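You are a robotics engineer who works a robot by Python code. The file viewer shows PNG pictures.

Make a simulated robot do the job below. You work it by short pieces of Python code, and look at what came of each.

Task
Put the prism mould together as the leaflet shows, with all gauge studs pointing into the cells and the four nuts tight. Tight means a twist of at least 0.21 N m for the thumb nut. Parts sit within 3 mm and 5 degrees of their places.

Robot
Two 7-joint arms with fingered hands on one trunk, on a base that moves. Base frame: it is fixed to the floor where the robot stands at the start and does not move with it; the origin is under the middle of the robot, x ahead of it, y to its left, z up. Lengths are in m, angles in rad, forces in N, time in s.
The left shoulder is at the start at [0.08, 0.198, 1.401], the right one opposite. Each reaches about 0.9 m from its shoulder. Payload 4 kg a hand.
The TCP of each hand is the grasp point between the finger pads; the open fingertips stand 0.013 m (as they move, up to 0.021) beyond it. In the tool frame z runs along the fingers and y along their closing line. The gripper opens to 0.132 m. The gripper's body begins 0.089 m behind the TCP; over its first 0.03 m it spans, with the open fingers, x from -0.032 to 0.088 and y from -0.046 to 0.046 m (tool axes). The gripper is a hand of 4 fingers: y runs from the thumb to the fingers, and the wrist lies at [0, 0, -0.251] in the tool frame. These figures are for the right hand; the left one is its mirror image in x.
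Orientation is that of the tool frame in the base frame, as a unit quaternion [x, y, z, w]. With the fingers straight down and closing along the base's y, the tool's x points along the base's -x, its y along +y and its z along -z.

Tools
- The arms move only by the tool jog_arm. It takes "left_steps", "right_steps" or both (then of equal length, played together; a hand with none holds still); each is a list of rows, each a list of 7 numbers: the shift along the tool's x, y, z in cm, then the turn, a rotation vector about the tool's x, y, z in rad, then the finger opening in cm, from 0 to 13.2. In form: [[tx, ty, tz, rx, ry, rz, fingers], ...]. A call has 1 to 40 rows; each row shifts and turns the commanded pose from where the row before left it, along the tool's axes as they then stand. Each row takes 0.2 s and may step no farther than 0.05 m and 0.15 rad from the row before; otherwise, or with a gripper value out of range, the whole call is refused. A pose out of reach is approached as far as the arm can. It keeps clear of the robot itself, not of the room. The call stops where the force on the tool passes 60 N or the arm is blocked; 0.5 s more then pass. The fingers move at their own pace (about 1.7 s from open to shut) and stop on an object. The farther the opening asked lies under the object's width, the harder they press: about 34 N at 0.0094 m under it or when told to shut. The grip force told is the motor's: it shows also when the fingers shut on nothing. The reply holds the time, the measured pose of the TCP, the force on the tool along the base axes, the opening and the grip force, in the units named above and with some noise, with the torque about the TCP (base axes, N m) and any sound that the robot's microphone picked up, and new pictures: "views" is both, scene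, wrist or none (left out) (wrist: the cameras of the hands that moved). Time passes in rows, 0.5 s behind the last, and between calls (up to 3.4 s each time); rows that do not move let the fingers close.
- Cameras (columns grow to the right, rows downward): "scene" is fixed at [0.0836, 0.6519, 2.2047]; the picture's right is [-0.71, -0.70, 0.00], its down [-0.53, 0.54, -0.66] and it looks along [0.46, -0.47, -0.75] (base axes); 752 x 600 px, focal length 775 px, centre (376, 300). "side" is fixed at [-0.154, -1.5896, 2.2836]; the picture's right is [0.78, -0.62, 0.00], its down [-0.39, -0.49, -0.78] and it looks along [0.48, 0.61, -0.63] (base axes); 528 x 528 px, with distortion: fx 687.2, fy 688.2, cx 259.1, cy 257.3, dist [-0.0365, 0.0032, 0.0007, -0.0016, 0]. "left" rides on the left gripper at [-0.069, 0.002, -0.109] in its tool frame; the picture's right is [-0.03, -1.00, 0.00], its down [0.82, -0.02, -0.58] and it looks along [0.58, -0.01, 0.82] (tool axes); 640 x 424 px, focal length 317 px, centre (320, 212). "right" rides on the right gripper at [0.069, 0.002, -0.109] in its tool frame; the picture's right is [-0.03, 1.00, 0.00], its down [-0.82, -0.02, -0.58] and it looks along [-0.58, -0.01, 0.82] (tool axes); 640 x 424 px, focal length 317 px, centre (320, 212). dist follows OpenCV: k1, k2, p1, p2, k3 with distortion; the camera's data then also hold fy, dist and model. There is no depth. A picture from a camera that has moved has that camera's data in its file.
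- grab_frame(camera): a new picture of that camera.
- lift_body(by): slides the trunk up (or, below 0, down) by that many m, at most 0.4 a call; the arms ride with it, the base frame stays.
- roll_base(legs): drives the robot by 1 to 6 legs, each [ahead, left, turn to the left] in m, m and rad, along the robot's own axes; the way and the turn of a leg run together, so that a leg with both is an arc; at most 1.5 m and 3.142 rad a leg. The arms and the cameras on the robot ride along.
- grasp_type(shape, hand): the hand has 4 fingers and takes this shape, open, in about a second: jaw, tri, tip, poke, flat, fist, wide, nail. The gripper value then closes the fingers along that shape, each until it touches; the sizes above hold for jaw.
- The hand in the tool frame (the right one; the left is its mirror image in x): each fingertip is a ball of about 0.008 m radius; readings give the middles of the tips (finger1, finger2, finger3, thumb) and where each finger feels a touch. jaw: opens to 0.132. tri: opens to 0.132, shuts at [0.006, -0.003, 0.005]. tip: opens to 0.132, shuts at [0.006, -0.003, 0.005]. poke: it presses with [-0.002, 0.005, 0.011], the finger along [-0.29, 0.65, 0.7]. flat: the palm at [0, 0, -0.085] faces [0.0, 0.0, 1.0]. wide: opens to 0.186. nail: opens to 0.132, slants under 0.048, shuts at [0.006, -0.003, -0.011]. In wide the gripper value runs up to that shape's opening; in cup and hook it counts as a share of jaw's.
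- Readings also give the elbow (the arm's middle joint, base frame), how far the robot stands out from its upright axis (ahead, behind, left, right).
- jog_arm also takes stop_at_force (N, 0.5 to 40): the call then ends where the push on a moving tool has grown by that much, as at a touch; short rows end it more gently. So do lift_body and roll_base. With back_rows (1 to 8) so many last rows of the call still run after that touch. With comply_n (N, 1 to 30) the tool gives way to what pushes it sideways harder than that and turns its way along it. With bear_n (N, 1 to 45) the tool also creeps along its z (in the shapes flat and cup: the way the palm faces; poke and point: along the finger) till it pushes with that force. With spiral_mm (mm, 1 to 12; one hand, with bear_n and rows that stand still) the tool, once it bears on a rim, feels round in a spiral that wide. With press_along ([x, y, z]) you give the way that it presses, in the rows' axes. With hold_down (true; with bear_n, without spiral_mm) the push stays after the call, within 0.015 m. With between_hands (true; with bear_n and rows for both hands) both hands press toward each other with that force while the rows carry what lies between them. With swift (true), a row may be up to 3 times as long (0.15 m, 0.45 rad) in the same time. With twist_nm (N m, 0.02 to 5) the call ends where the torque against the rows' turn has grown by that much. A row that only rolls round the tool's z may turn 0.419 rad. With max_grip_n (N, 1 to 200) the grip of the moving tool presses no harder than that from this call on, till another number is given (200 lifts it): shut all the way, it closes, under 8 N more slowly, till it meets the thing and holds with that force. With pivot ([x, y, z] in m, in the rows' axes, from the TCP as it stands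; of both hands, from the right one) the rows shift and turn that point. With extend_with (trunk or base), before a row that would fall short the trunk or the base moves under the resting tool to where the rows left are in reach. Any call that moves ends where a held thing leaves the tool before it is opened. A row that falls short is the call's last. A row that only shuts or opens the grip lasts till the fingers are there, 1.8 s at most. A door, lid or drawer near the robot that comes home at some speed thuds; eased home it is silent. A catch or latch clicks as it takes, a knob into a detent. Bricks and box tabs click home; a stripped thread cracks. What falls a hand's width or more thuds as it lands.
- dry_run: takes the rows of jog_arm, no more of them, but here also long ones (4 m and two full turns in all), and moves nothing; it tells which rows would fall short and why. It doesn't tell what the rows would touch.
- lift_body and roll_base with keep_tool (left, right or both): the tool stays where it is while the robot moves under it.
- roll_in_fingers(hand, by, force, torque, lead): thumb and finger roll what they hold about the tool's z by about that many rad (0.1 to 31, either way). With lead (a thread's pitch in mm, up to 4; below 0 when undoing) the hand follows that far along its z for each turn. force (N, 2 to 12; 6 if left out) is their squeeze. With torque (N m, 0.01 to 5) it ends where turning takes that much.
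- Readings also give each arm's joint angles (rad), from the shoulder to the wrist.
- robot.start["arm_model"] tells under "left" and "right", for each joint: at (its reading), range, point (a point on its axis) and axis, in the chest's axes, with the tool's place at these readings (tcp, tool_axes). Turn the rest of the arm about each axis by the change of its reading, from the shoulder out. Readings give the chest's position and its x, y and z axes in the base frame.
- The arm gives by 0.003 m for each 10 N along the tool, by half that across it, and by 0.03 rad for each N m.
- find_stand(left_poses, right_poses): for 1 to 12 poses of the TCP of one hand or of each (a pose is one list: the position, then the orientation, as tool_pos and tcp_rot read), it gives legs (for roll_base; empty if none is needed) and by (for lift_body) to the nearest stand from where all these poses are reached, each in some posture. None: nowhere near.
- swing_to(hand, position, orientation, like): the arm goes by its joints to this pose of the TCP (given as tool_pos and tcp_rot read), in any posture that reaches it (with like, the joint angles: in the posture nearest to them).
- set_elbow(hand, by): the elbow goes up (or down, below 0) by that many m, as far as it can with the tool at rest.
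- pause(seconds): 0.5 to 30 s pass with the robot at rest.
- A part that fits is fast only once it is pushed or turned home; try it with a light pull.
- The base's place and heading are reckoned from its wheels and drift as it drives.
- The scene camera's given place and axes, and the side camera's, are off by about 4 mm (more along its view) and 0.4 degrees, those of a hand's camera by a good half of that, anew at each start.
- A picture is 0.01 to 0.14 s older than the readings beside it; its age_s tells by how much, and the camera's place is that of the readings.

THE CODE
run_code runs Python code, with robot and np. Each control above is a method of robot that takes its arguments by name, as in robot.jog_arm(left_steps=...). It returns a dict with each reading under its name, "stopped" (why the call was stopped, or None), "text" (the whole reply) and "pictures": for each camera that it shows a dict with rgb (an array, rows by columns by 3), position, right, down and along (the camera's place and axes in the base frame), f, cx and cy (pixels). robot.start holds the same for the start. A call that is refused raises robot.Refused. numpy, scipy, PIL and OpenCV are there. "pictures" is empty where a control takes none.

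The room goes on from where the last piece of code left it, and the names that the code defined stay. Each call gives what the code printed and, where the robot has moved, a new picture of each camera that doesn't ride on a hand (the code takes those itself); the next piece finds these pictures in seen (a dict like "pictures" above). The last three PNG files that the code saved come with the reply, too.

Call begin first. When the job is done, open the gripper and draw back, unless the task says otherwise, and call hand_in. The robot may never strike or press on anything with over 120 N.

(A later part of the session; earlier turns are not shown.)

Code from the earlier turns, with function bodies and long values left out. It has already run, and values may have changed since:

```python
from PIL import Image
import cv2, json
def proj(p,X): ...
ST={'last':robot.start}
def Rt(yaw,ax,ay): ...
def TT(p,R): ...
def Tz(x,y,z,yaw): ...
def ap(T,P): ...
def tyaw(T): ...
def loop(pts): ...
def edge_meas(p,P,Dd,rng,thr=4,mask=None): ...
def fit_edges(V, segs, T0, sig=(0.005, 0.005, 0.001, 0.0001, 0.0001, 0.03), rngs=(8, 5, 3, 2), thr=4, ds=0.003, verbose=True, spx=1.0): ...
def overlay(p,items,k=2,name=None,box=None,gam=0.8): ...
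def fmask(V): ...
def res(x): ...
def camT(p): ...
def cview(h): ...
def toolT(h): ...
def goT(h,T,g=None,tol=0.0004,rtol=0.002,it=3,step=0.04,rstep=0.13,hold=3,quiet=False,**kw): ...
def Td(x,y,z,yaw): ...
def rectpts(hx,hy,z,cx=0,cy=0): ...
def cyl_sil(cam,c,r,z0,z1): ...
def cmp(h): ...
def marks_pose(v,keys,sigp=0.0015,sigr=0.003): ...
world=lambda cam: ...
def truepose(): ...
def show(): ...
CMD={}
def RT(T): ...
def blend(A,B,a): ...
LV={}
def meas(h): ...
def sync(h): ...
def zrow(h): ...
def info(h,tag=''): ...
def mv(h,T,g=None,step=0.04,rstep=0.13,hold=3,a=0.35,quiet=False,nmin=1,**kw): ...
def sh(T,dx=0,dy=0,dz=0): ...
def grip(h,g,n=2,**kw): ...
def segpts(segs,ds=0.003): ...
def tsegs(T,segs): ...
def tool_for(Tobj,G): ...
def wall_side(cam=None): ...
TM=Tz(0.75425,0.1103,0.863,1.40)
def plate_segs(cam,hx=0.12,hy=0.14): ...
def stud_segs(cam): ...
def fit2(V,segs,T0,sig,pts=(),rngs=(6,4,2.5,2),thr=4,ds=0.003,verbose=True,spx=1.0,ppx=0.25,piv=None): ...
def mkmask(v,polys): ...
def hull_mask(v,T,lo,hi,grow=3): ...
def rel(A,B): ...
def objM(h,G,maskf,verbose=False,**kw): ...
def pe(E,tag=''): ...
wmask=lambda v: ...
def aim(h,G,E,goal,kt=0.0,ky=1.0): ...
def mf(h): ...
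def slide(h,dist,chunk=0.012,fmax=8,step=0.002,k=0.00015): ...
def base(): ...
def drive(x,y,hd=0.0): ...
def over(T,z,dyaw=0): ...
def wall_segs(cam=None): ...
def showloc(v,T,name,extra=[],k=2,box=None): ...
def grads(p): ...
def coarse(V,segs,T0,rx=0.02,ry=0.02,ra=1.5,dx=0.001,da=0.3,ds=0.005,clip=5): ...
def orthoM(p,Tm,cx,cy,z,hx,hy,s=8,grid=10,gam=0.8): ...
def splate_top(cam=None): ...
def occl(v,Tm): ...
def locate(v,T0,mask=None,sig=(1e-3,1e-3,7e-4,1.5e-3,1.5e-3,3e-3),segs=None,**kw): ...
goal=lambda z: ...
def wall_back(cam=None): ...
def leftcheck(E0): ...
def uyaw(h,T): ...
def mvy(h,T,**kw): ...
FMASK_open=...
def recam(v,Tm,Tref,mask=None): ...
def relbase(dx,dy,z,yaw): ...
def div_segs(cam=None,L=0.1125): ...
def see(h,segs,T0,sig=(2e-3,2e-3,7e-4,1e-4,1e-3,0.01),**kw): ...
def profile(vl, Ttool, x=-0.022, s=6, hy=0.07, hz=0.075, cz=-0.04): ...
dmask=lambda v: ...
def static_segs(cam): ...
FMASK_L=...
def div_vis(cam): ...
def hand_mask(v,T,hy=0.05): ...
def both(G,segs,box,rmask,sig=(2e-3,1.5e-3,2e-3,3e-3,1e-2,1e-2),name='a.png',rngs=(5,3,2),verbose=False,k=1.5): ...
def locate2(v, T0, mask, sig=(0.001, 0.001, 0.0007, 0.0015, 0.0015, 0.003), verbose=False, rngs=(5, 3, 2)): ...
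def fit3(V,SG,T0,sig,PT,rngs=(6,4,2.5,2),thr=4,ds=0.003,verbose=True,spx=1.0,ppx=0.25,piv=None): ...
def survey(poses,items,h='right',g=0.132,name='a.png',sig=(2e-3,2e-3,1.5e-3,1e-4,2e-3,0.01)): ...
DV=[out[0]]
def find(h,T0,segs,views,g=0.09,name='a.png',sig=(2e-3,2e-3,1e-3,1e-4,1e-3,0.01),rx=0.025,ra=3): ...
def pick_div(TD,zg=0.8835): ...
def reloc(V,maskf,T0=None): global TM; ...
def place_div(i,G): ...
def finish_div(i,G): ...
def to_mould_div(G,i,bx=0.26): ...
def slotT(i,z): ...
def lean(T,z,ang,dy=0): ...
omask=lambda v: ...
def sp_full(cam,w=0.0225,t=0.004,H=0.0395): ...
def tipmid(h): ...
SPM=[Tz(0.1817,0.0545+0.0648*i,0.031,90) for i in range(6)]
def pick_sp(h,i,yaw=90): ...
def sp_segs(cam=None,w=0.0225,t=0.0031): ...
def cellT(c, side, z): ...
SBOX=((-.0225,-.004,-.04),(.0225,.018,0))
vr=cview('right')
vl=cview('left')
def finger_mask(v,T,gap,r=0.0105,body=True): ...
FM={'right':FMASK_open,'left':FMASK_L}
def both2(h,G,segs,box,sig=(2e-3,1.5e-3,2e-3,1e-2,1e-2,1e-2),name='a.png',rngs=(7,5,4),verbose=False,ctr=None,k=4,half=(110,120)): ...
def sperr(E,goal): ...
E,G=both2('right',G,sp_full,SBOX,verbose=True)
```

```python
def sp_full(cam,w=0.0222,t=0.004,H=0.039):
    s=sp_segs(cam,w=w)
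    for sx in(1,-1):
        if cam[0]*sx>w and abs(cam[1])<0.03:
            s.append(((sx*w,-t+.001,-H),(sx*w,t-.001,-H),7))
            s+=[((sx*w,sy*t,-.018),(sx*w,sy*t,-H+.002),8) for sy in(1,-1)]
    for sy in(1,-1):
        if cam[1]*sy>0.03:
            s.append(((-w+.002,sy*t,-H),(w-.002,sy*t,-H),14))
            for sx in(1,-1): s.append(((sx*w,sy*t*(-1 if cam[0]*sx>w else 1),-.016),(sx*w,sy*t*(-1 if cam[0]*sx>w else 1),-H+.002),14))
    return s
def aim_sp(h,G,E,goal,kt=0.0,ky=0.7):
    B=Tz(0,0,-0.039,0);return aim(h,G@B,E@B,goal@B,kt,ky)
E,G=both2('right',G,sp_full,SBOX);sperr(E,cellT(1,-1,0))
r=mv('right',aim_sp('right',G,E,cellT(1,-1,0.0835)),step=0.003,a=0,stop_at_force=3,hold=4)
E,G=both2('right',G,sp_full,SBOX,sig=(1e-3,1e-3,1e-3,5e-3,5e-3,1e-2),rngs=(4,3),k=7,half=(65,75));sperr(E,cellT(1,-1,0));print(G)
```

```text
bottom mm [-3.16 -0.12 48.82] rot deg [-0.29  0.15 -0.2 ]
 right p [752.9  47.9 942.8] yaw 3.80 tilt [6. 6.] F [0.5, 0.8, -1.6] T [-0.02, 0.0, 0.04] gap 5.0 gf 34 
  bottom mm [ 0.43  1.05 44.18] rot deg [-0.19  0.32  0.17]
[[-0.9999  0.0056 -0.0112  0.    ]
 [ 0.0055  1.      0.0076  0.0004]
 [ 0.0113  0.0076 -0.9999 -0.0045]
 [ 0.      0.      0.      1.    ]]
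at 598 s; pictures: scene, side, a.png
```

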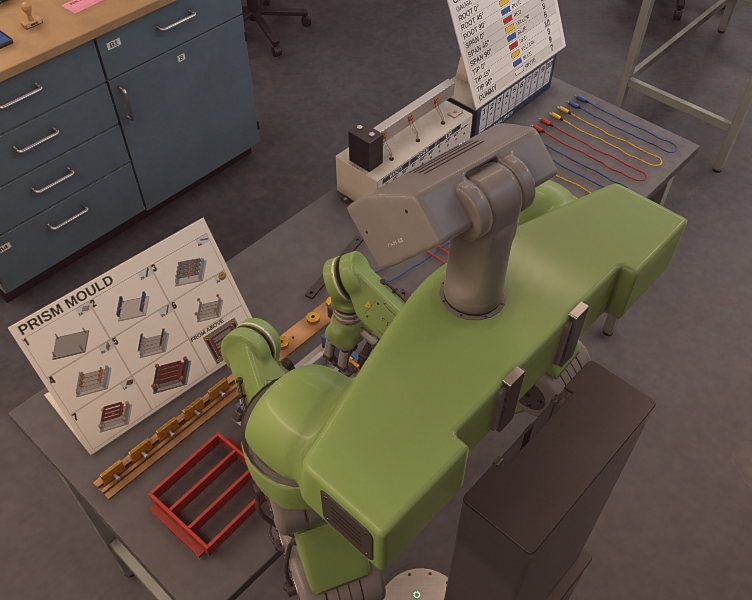

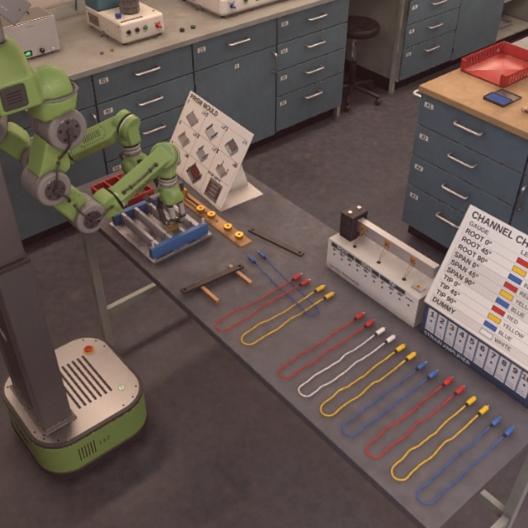

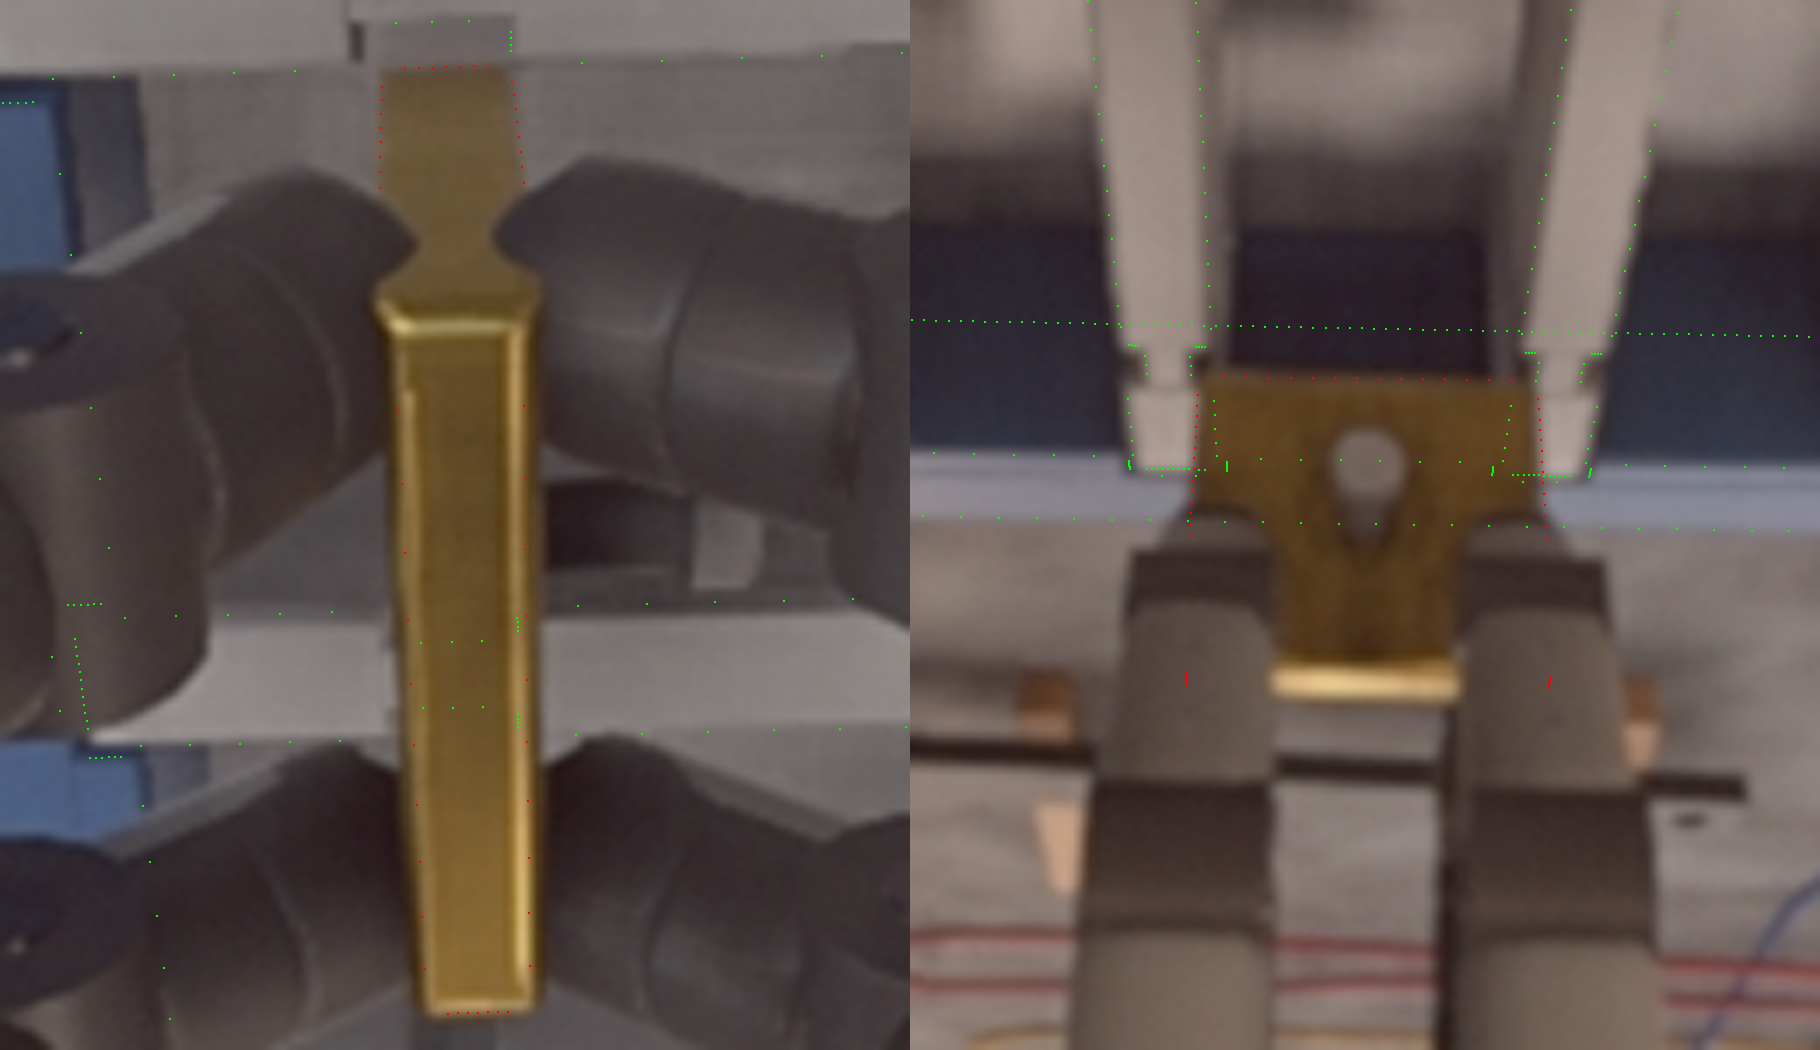

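```python
goalf=lambda z:cellT(1,-1,z)
mv('right',aim_sp('right',G,E,goalf(0.0815)),step=0.003,a=0,stop_at_force=3,hold=3)
E,G=both2('right',G,sp_full,SBOX,sig=(5e-4,5e-4,5e-4,3e-3,3e-3,5e-3),rngs=(4,3),k=7,half=(65,75));sperr(E,goalf(0))
r=mv('right',aim_sp('right',G,E,goalf(0.072),ky=0.3),step=0.0015,a=0,stop_at_force=4,hold=3);print(mf('right'))
E,G2=both2('right',G,sp_full,SBOX,sig=(5e-4,5e-4,5e-4,3e-3,3e-3,5e-3),rngs=(4,3),k=7,half=(65,75));sperr(E,goalf(0))
```

```text
right p [752.6  46.2 940.6] yaw 3.79 tilt [6. 6.] F [-0.1, 0.2, -1.0] T [-0.03, 0.03, 0.0] gap 5.1 gf 34 
  bottom mm [-0.64  0.1  42.08] rot deg [-0.16  0.33  0.15]
  >> stopped in row 5 (right hand): the force on the tool changed by as much as was asked; the commanded pose now lies on the row's line, as far along as the tool got
 right p [754.9  46.6 934.9] yaw 3.80 tilt [4. 8.] F [-2.1, 0.2, -1.7] T [0.0, 0.09, 0.0] gap 5.1 gf 34 stopped in row 5 (right hand): the force on the tool changed by as much as was asked; the commanded pose now lies on the row's line, as far along as the tool got
[-2.1  0.2 -1.7]
  bottom mm [ 0.87 -0.13 37.17] rot deg [-0.01  0.44  0.15]
at 601 s; pictures: scene, side, a.png
```

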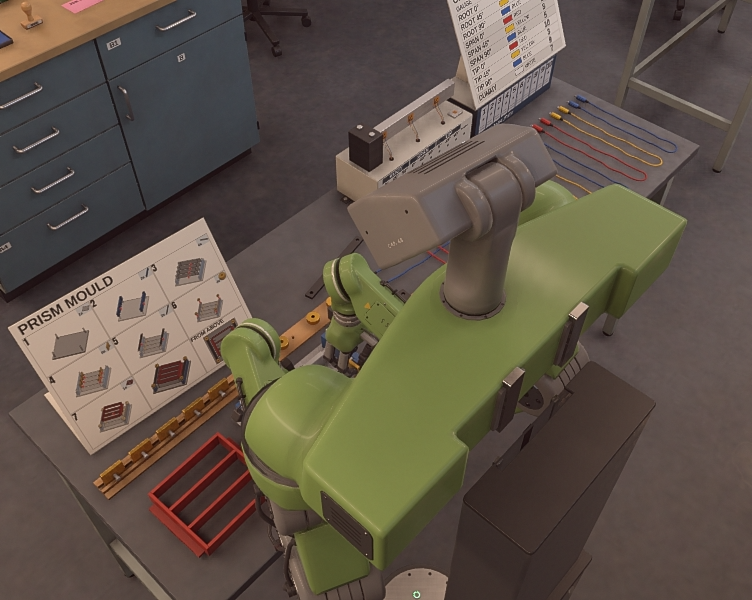

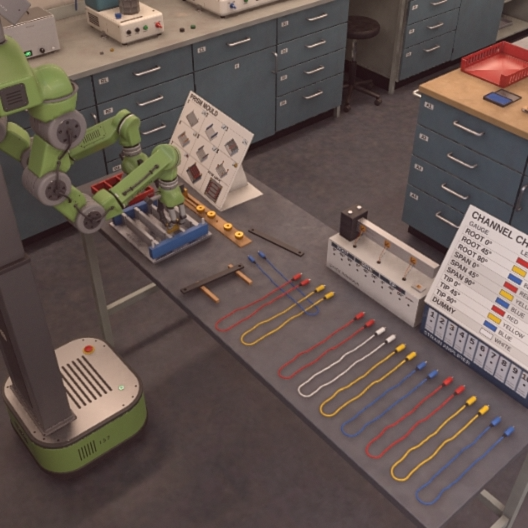

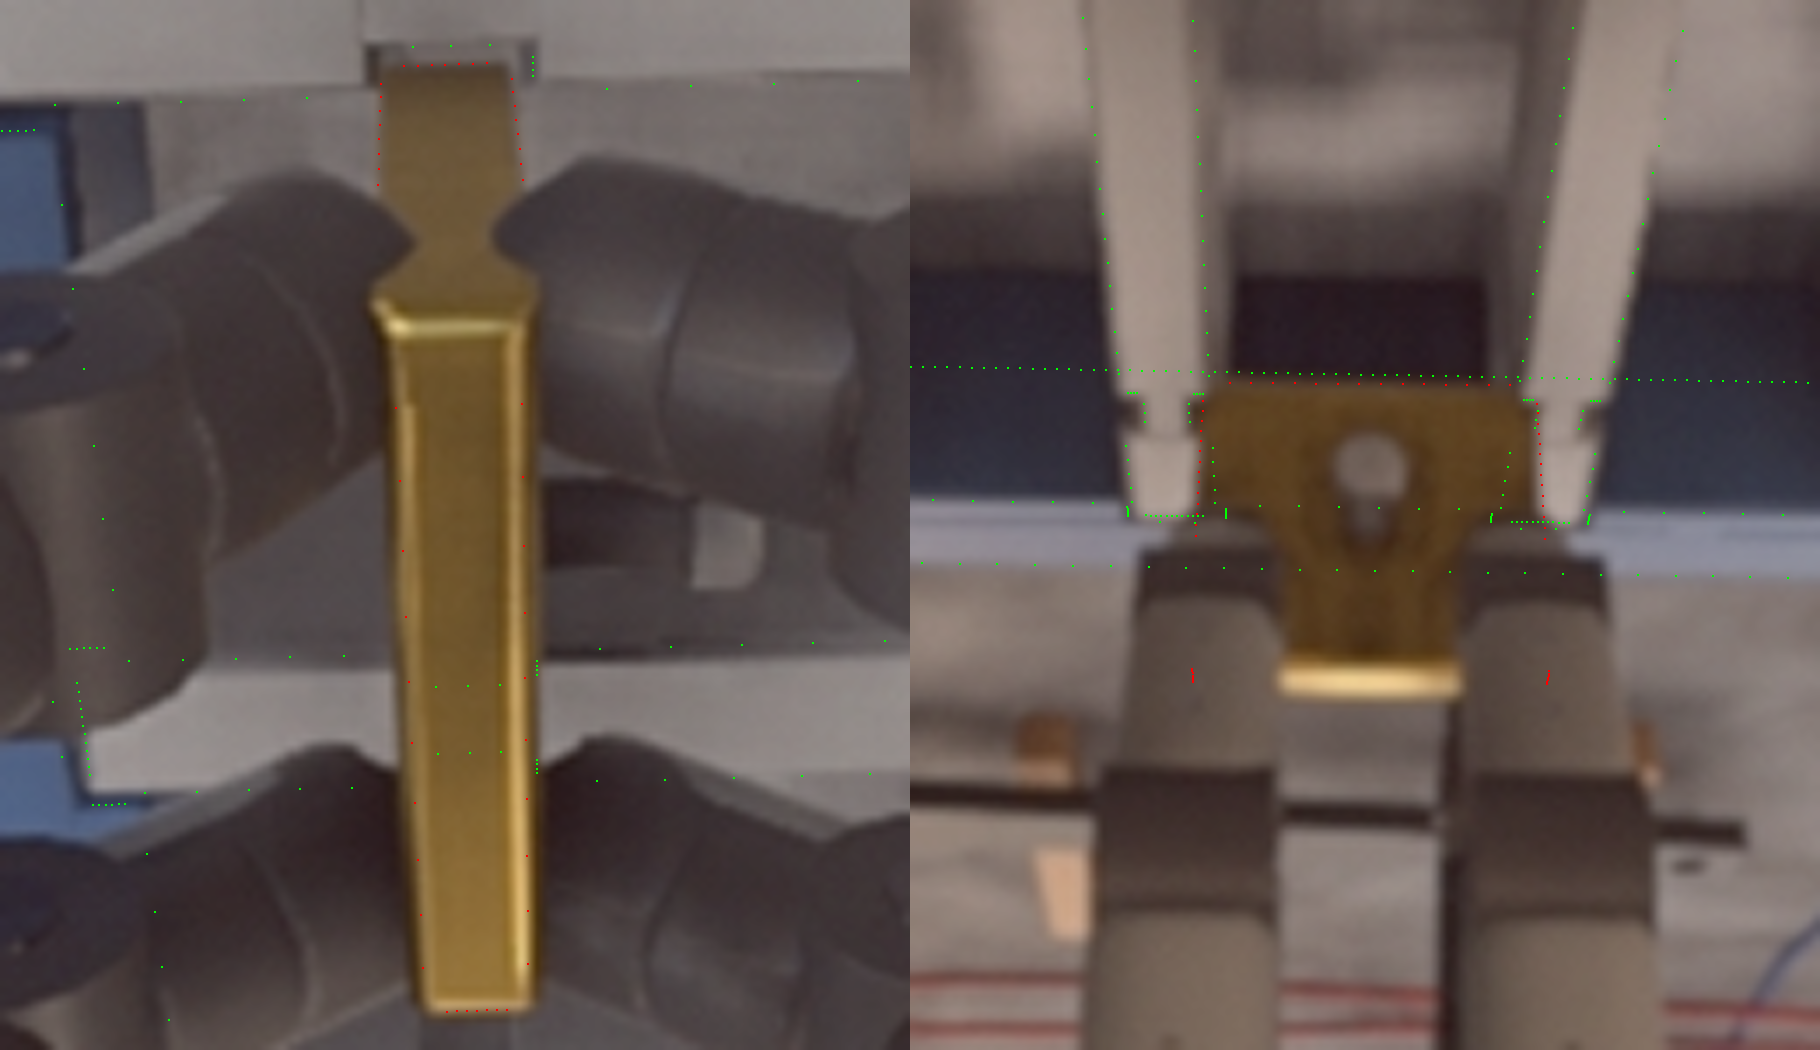

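```python
mv('right',sh(CMD['right'],-0.0008,0,-0.005),step=0.0017,a=0,stop_at_force=7);print(mf('right'))
st=slide('right',0.0115,chunk=0.006,fmax=6)
E,G2=both2('right',G,sp_segs,SBOX,sig=(5e-4,5e-4,5e-4,3e-3,3e-3,5e-3),rngs=(4,3),k=5,half=(90,100));sperr(E,goalf(0))
```

```text
right p [754.1  46.3 930.2] yaw 3.77 tilt [7. 8.] F [-0.8, 0.0, -2.1] T [0.06, 0.01, -0.02] gap 5.1 gf 34 
[ 0.29  0.53 -1.17]
 right p [753.1  46.1 925.2] yaw 3.85 tilt [7. 7.] F [-0.3, 0.7, -1.3] T [-0.01, 0.01, -0.01] gap 5.1 gf 34 
 right p [753.9  46.5 917.1] yaw 3.80 tilt [5. 6.] F [0.0, 0.3, -3.0] T [0.04, 0.0, -0.01] gap 5.1 gf 34 
  bottom mm [ 0.34 -0.09 19.61] rot deg [-0.15  0.33  0.14]
at 605 s; pictures: scene, side, a.png
```

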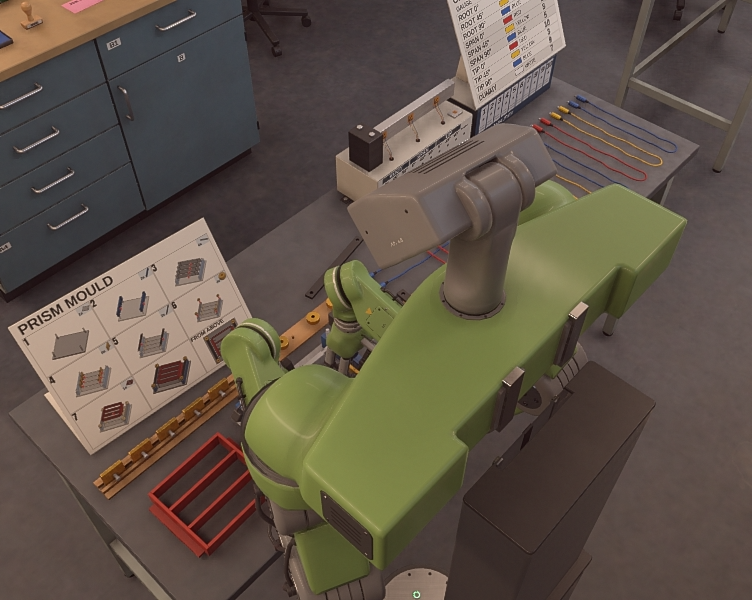

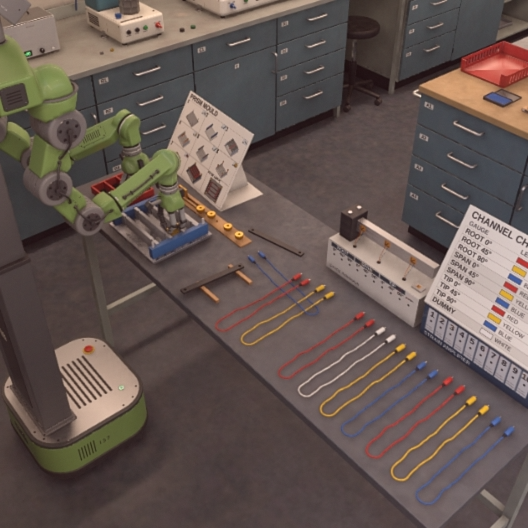

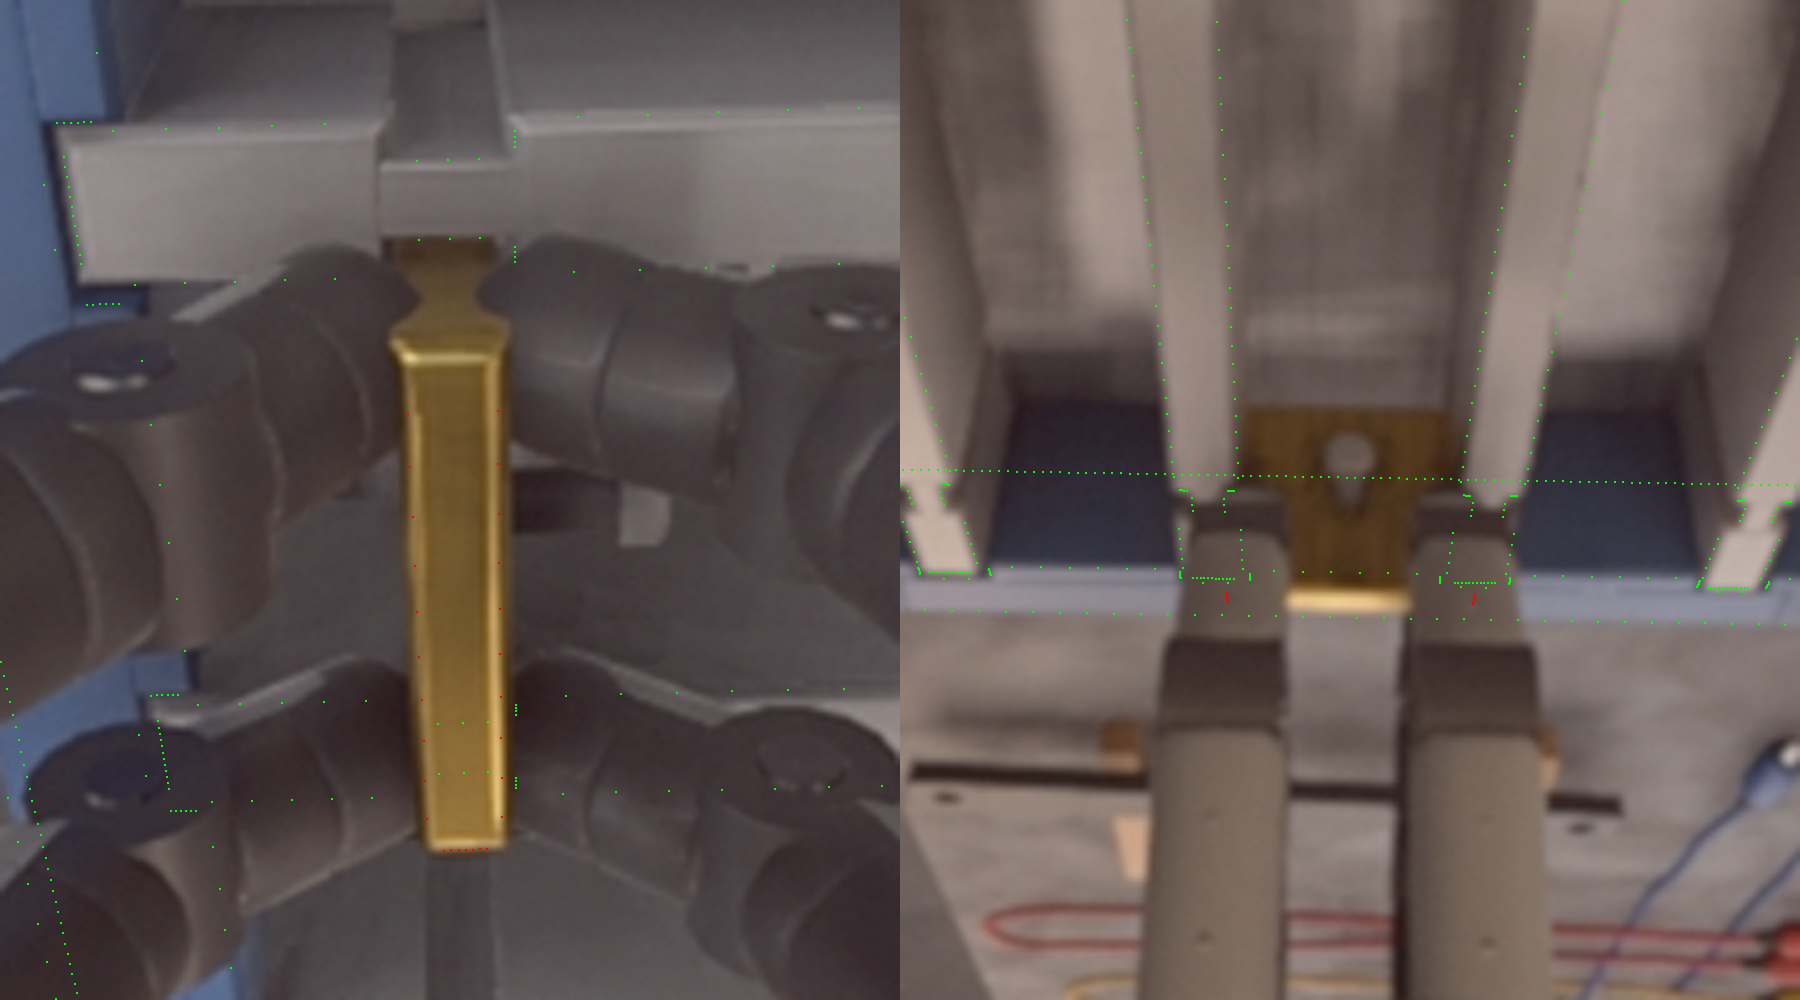

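```python
r=mv('right',sh(CMD['right'],dz=-0.008),step=0.0015,a=0,stop_at_force=2.5)
grip('right',0.011,n=3)
grip('right',0.018,n=1)
mv('right',sh(CMD['right'],dz=0.03),step=0.01,hold=3)
vr=cview('right');vl=cview('left')
Image.fromarray(np.hstack([overlay(w,[(TM@goalf(0.04),sp_segs)],k=3,box=(170,30,470,380)) for w in(vr,vl)])).save('a.png')
```

```text
>> stopped in row 2 (right hand): the force on the tool changed by as much as was asked; the commanded pose now lies on the row's line, as far along as the tool got
 right p [753.6  46.5 916.8] yaw 3.80 tilt [5. 5.] F [-0.3, -0.1, -1.3] T [0.08, 0.05, -0.01] gap 5.1 gf 34 stopped in row 2 (right hand): the force on the tool changed by as much as was asked; the commanded pose now lies on the row's line, as far along as the tool got
grip right p [753.9  47.  917.3] yaw 3.80 tilt [5. 5.] F [-0.8, -0.3, 0.6] T [-0.01, -0.02, -0.01] gap 9.4 gf 0 
grip right p [753.5  47.3 918.5] yaw 3.83 tilt [8. 6.] F [0.2, 0.6, 1.9] T [-0.03, 0.04, 0.01] gap 20.6 gf 9 
  >> stopped in row 2 (right hand): the held thing left the tool; the commanded pose is now the measured one
 right p [753.7  46.9 918.3] yaw 3.82 tilt [9. 6.] F [-0.1, -0.9, 3.3] T [-0.01, 0.06, 0.01] gap 18.7 gf 0 stopped in row 2 (right hand): the held thing left the tool; the commanded pose is now the measured one
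at 610 s; pictures: scene, side, a.png
```

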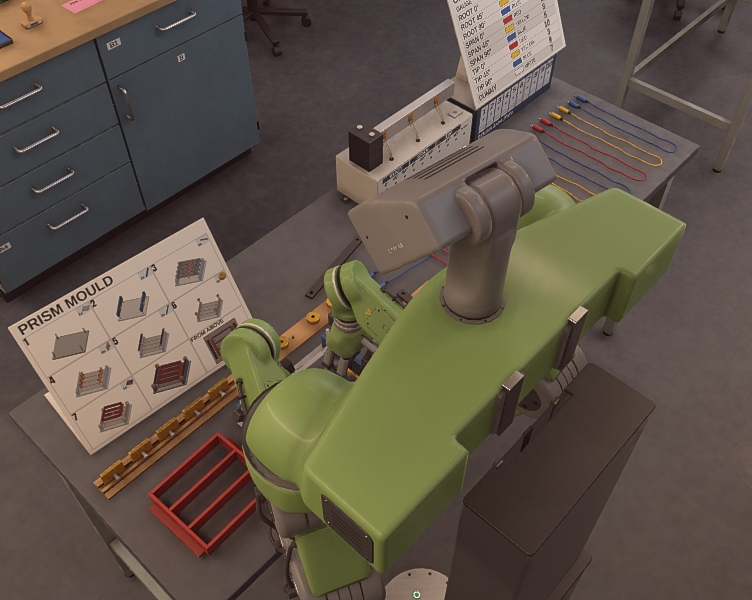

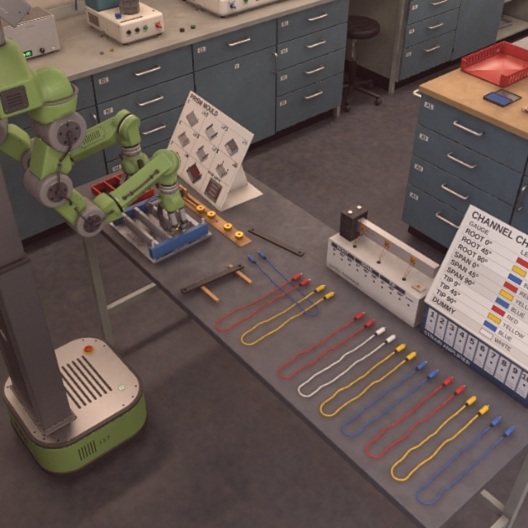

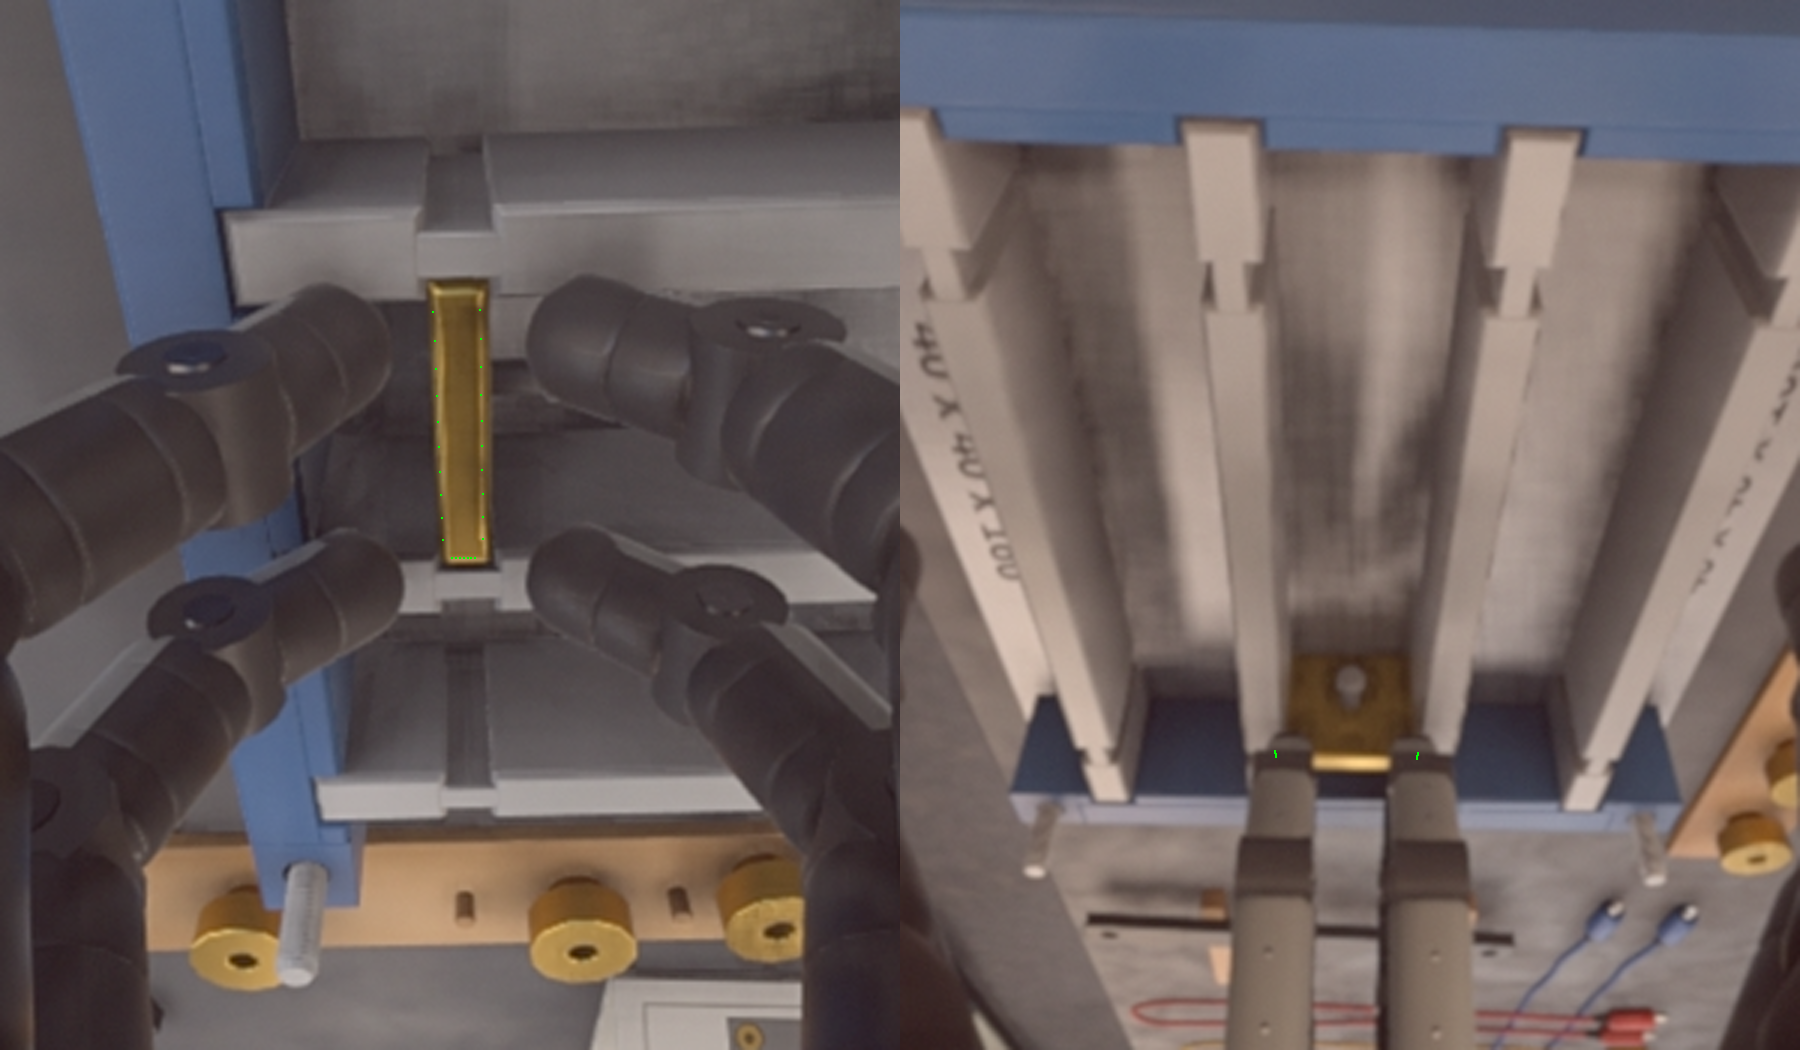

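```python
mv('right',sh(CMD['right'],dz=0.07),step=0.015,hold=2)
PL={(1,-1):cellT(1,-1,0.04)}
SPM=[Tz(0.1817,0.0545+0.0648*i,0.032,90) for i in range(6)]
def pick_sp(h,i,yaw=90):
    T=TM@SPM[i];dy=yaw-90
    sg=(1.5e-3,1.5e-3,2e-4,1e-4,1e-4,0.005)
    mvy(h,over(T,T[2,3]+0.06,dy),g=0.028,quiet=True);T,E=see(h,sp_segs,T,sig=sg,rngs=(6,4,3))
    r=mv(h,over(T,T[2,3]+0.022,dy),step=0.01,quiet=True,stop_at_force=4);assert not r['stopped'];T,E=see(h,sp_segs,T,sig=sg,rngs=(5,4))
    overlay(LV[h],[(T,sp_segs)],k=3,box=(200,60,440,320),name='b.png')
    assert np.abs(E[:2,3]).max()<0.004
    r=mv(h,over(T,T[2,3]-0.001,dy),step=0.005,stop_at_force=4);assert not r['stopped'];T,E=see(h,sp_segs,T,sig=sg,rngs=(5,4))
    assert abs(E[0,3])<0.0025
    grip(h,0.013,n=1);grip(h,0.0,n=3);T,G=see(h,sp_segs,T,sig=(1e-3,1.5e-3,3e-4,1e-4,1e-4,0.01),rngs=(5,4))
    r=mv(h,sh(CMD[h],dz=0.016),step=0.004,hold=3,stop_at_force=6,quiet=True);assert not r['stopped']
    mv(h,sh(CMD[h],dz=0.075),step=0.02,hold=4,quiet=True);print(mf(h),ST['last'][h+'_finger_gap'])
    T,G=see(h,sp_full,LV[h]['T']@G,sig=(1e-3,1e-3,7e-4,0.005,0.003,0.01),rngs=(5,4))
    overlay(LV[h],[(T,sp_full)],k=4,box=(240,60,400,300),name='c.png')
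    return G
def obs_pose(h,c,side):
    x=cellT(c,side,0)[0,3]
    if h=='right': return TM@TT([x*0.8,0.09,0.10],Rt(90,-12,0))
    return TM@TT([x*0.8,-0.09,0.10],Rt(90,12,0))
def hover_sp(h,G,c,side):
    o='left' if h=='right' else 'right';goalf=lambda z:cellT(c,side,z)
    mv(h,tool_for(TM@goalf(0.125),G),step=0.03,rstep=0.1,quiet=True)
    r=mv(h,tool_for(TM@goalf(0.088),G),step=0.008,stop_at_force=3,hold=3,quiet=True);assert not r['stopped']
    mv(o,obs_pose(h,c,side),hold=5,quiet=True,g=0.132)
    E,G=both2(h,G,sp_full,SBOX,sig=(2e-3,1e-3,2e-3,6e-3,6e-3,1e-2));b,D=sperr(E,goalf(0));assert np.abs(b[:2]).max()<0.006
    for z in(0.0845,0.0818):
        r=mv(h,aim_sp(h,G,E,goalf(z)),step=0.003,a=0,stop_at_force=3,hold=3,quiet=True);assert not r['stopped']
        E,G=both2(h,G,sp_full,SBOX,sig=(7e-4,5e-4,7e-4,3e-3,3e-3,5e-3),rngs=(4,3),k=7,half=(65,75));b,D=sperr(E,goalf(0))
    return E,G
def enter_sp(h,G,E,c,side,gain=0.6,off=(0,0)):
    goalf=lambda z:cellT(c,side,z);b=ap(np.linalg.inv(goalf(0))@E,[0,0,-0.039])
    g=goalf(0.073)@Tz(b[0]*(1-gain)+off[0],b[1]*(1-gain)+off[1],0,0)
    r=mv(h,aim_sp(h,G,E,g,ky=0.3),step=0.0015,a=0,stop_at_force=5,hold=3)
    E,G2=both2(h,G,sp_full,SBOX,sig=(5e-4,5e-4,5e-4,3e-3,3e-3,5e-3),rngs=(4,3),k=7,half=(65,75));b,D=sperr(E,goalf(0))
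    return E,b
def seat_sp(h,G,c,side):
    z=meas(h)[2,3]-TM[2,3];st=slide(h,z-0.0555,chunk=0.006,fmax=6)
    z=meas(h)[2,3]-TM[2,3];assert z<0.060,z
    grip(h,0.013,n=3)
    r=mv(h,sh(CMD[h],dz=0.02),step=0.007,hold=2,quiet=True)
    vr=cview('right');vl=cview('left');ims=[]
    for w in(vr,vl):
        u,v_=proj(w,ap(TM,cellT(c,side,0.03)[:3,3]))[0];u=int(np.clip(u,110,530));v_=int(np.clip(v_,110,314))
        ims.append(overlay(w,[(TM@cellT(c,side,0.04),sp_segs)],k=4,box=(u-110,v_-110,u+110,v_+110)))
    Image.fromarray(np.hstack(ims)).save('b.png')
    mv(h,TT([*CMD[h][:2,3],TM[2,3]+0.125],RT(CMD[h])),step=0.02,hold=1,quiet=True);PL[(c,side)]=cellT(c,side,0.04)
mv('left',TM@Td(0.05,0.36,0.15,100),quiet=True)
G=pick_sp('right',1)
E,G=hover_sp('right',G,0,-1)
```

```text
right p [752.8  48.7 986.5] yaw 3.87 tilt [6. 8.] F [0.3, 0.0, -0.4] T [0.0, 0.01, 0.02] gap 18.0 gf 0 
  in tool [ 0.63 -0.11 57.09] yaw -0.03
  in tool [-1.94 -1.33 19.82] yaw 0.07
 right p [918.9 260.4 895. ] yaw 93.74 tilt [ 2. -4.] F [-0.1, -0.5, 0.1] T [0.0, -0.01, -0.01] gap 27.3 gf 0 
  in tool [-1.97 -1.53  0.69] yaw 0.06
grip right p [918.9 260.3 894.6] yaw 93.74 tilt [ 2. -4.] F [0.0, -0.9, 0.1] T [0.01, -0.01, -0.05] gap 12.6 gf 4 
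grip right p [918.8 260.3 894.6] yaw 93.75 tilt [ 2. -4.] F [0.4, 0.6, -0.1] T [0.0, 0.03, 0.0] gap 11.6 gf 34 
  in tool [-2.8  -0.09  0.24] yaw -0.12
[-0.27  0.1  -0.94] 0.0116
  in tool [-1.59 -0.12 -0.87] yaw 0.05
  bottom mm [-1.67 -1.15 50.39] rot deg [-0.09  0.2  -0.23]
  bottom mm [ 0.09  0.75 45.56] rot deg [-0.09  0.15 -0.25]
  bottom mm [-0.09 -0.77 41.73] rot deg [-0.06  0.25  0.24]
at 639 s; pictures: scene, side, b.png, c.png, a.png
```

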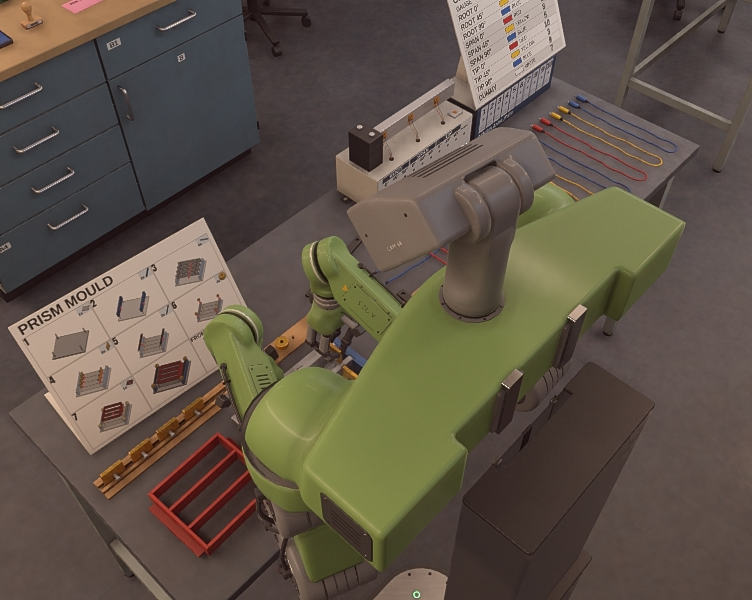

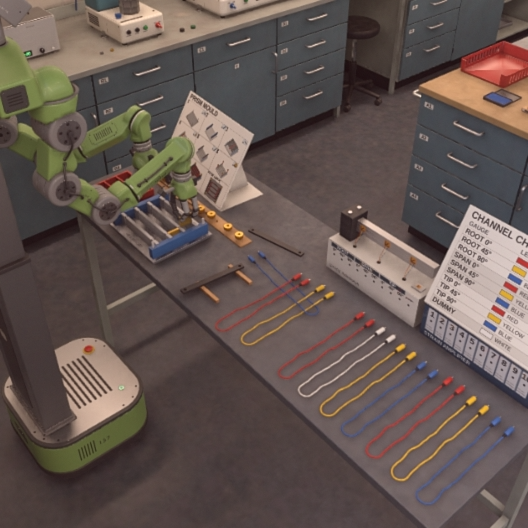

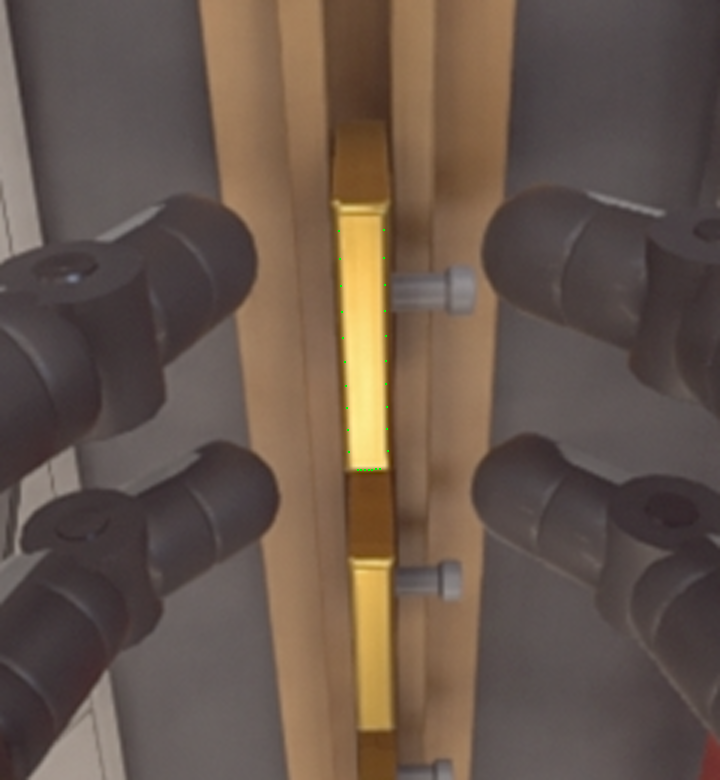

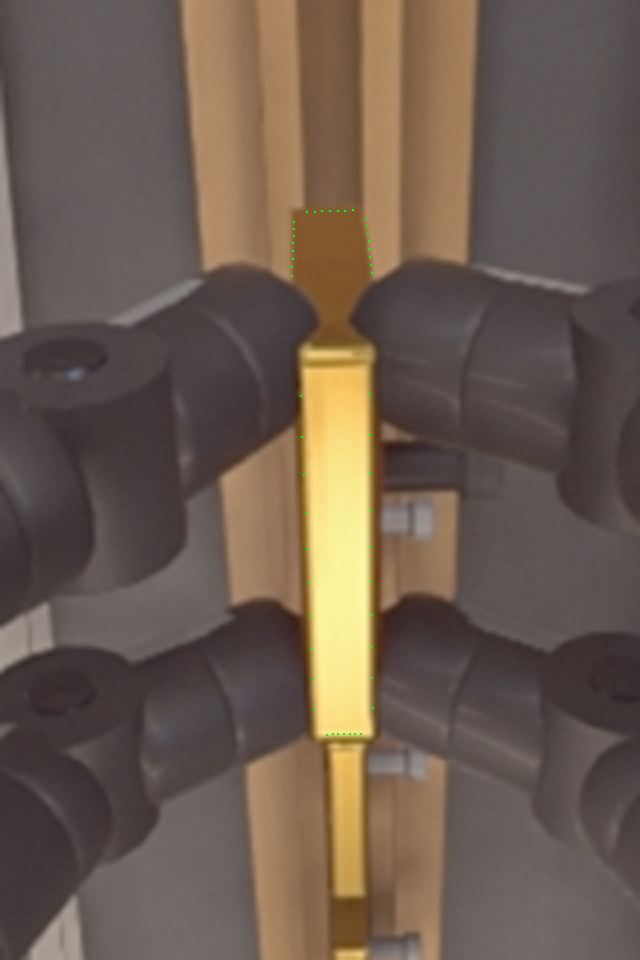

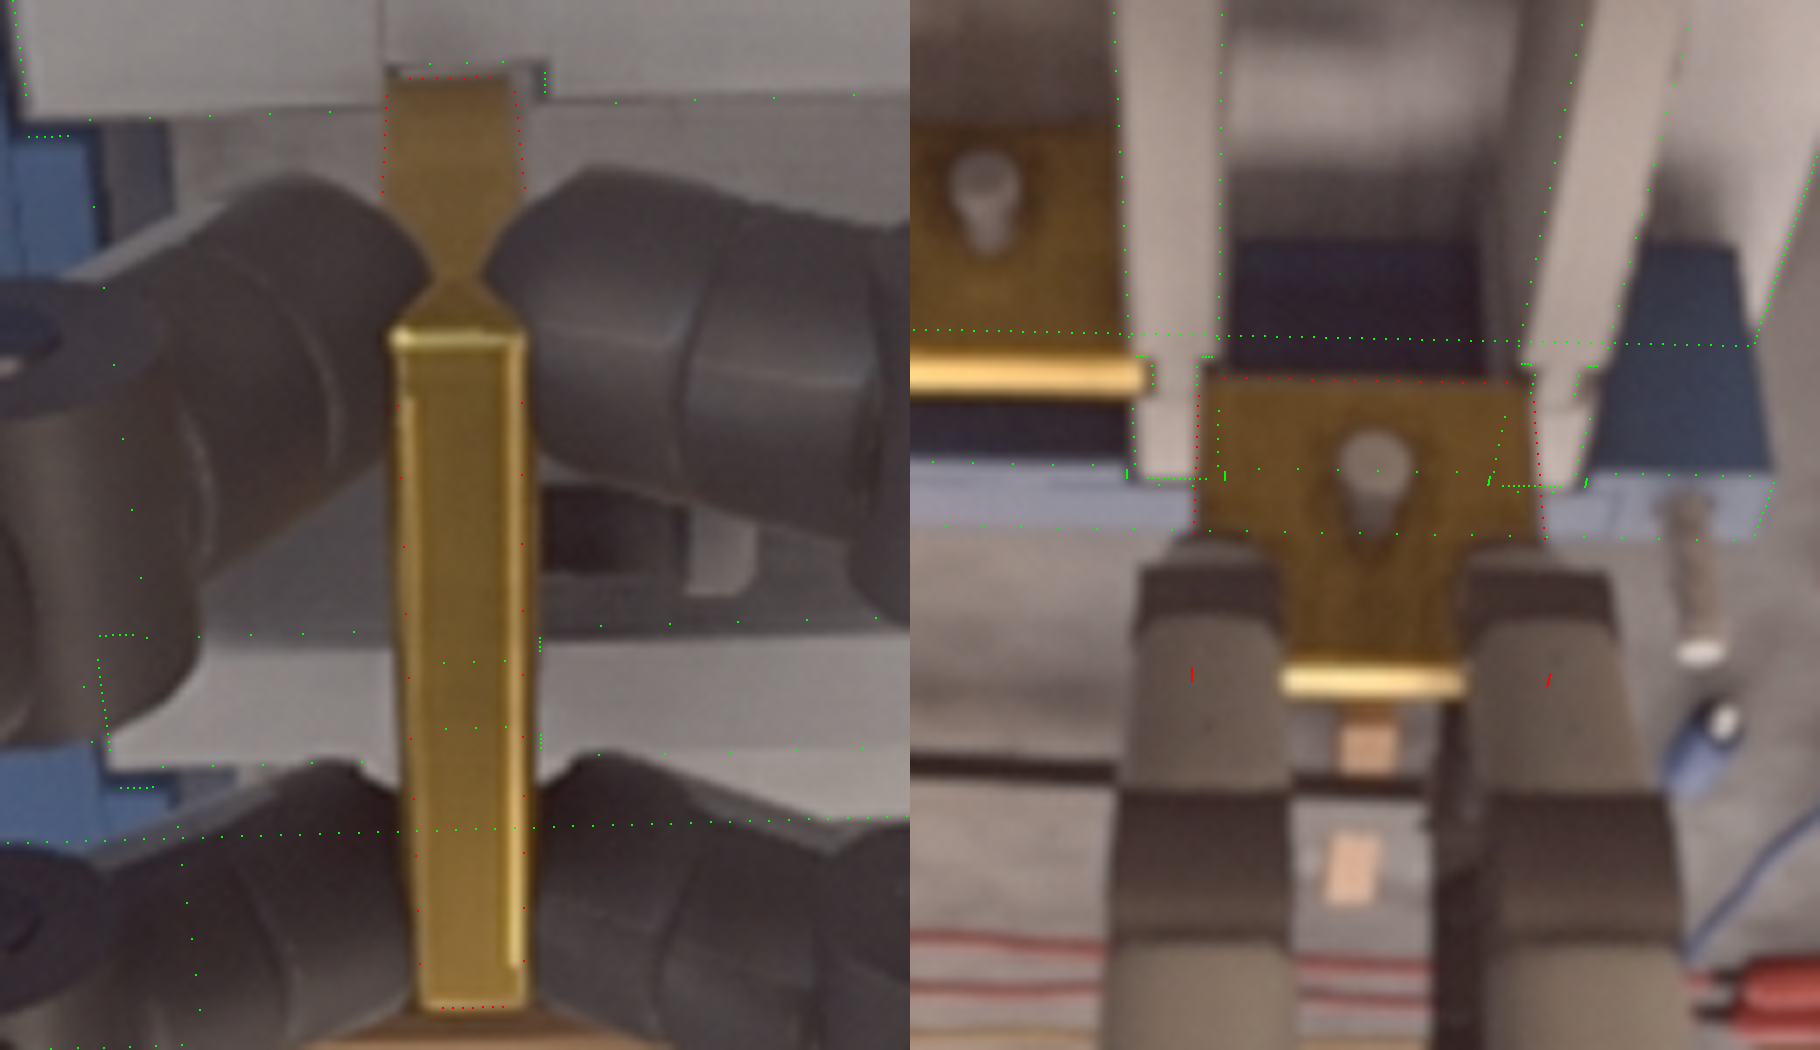

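```python
E,b=enter_sp('right',G,E,0,-1)
if b[2]<0.0385: seat_sp('right',G,0,-1)
```

```text
right p [804.7  50.2 933.5] yaw 3.47 tilt [-9.  4.] F [1.3, -0.4, -1.4] T [-0.01, -0.05, -0.02] gap 11.5 gf 34 
  bottom mm [ 0.55  0.77 33.65] rot deg [0.03 0.29 0.14]
 right p [805.   49.4 926.3] yaw 3.53 tilt [-8.  6.] F [1.2, 0.2, -1.0] T [0.02, -0.03, 0.0] gap 11.5 gf 34 
 right p [804.5  50.2 919.9] yaw 3.57 tilt [-8.  5.] F [0.0, 0.2, -0.7] T [0.01, -0.01, 0.02] gap 11.5 gf 34 
 right p [805.4  51.  918.3] yaw 3.46 tilt [-8.  3.] F [-0.8, -1.4, -0.6] T [-0.02, 0.02, 0.0] gap 11.5 gf 34 
grip right p [805.5  51.2 916.7] yaw 3.57 tilt [-9.  4.] F [-0.2, -0.1, -0.9] T [-0.01, -0.03, 0.03] gap 13.4 gf 0
at 650 s; pictures: scene, side, a.png, b.png
```

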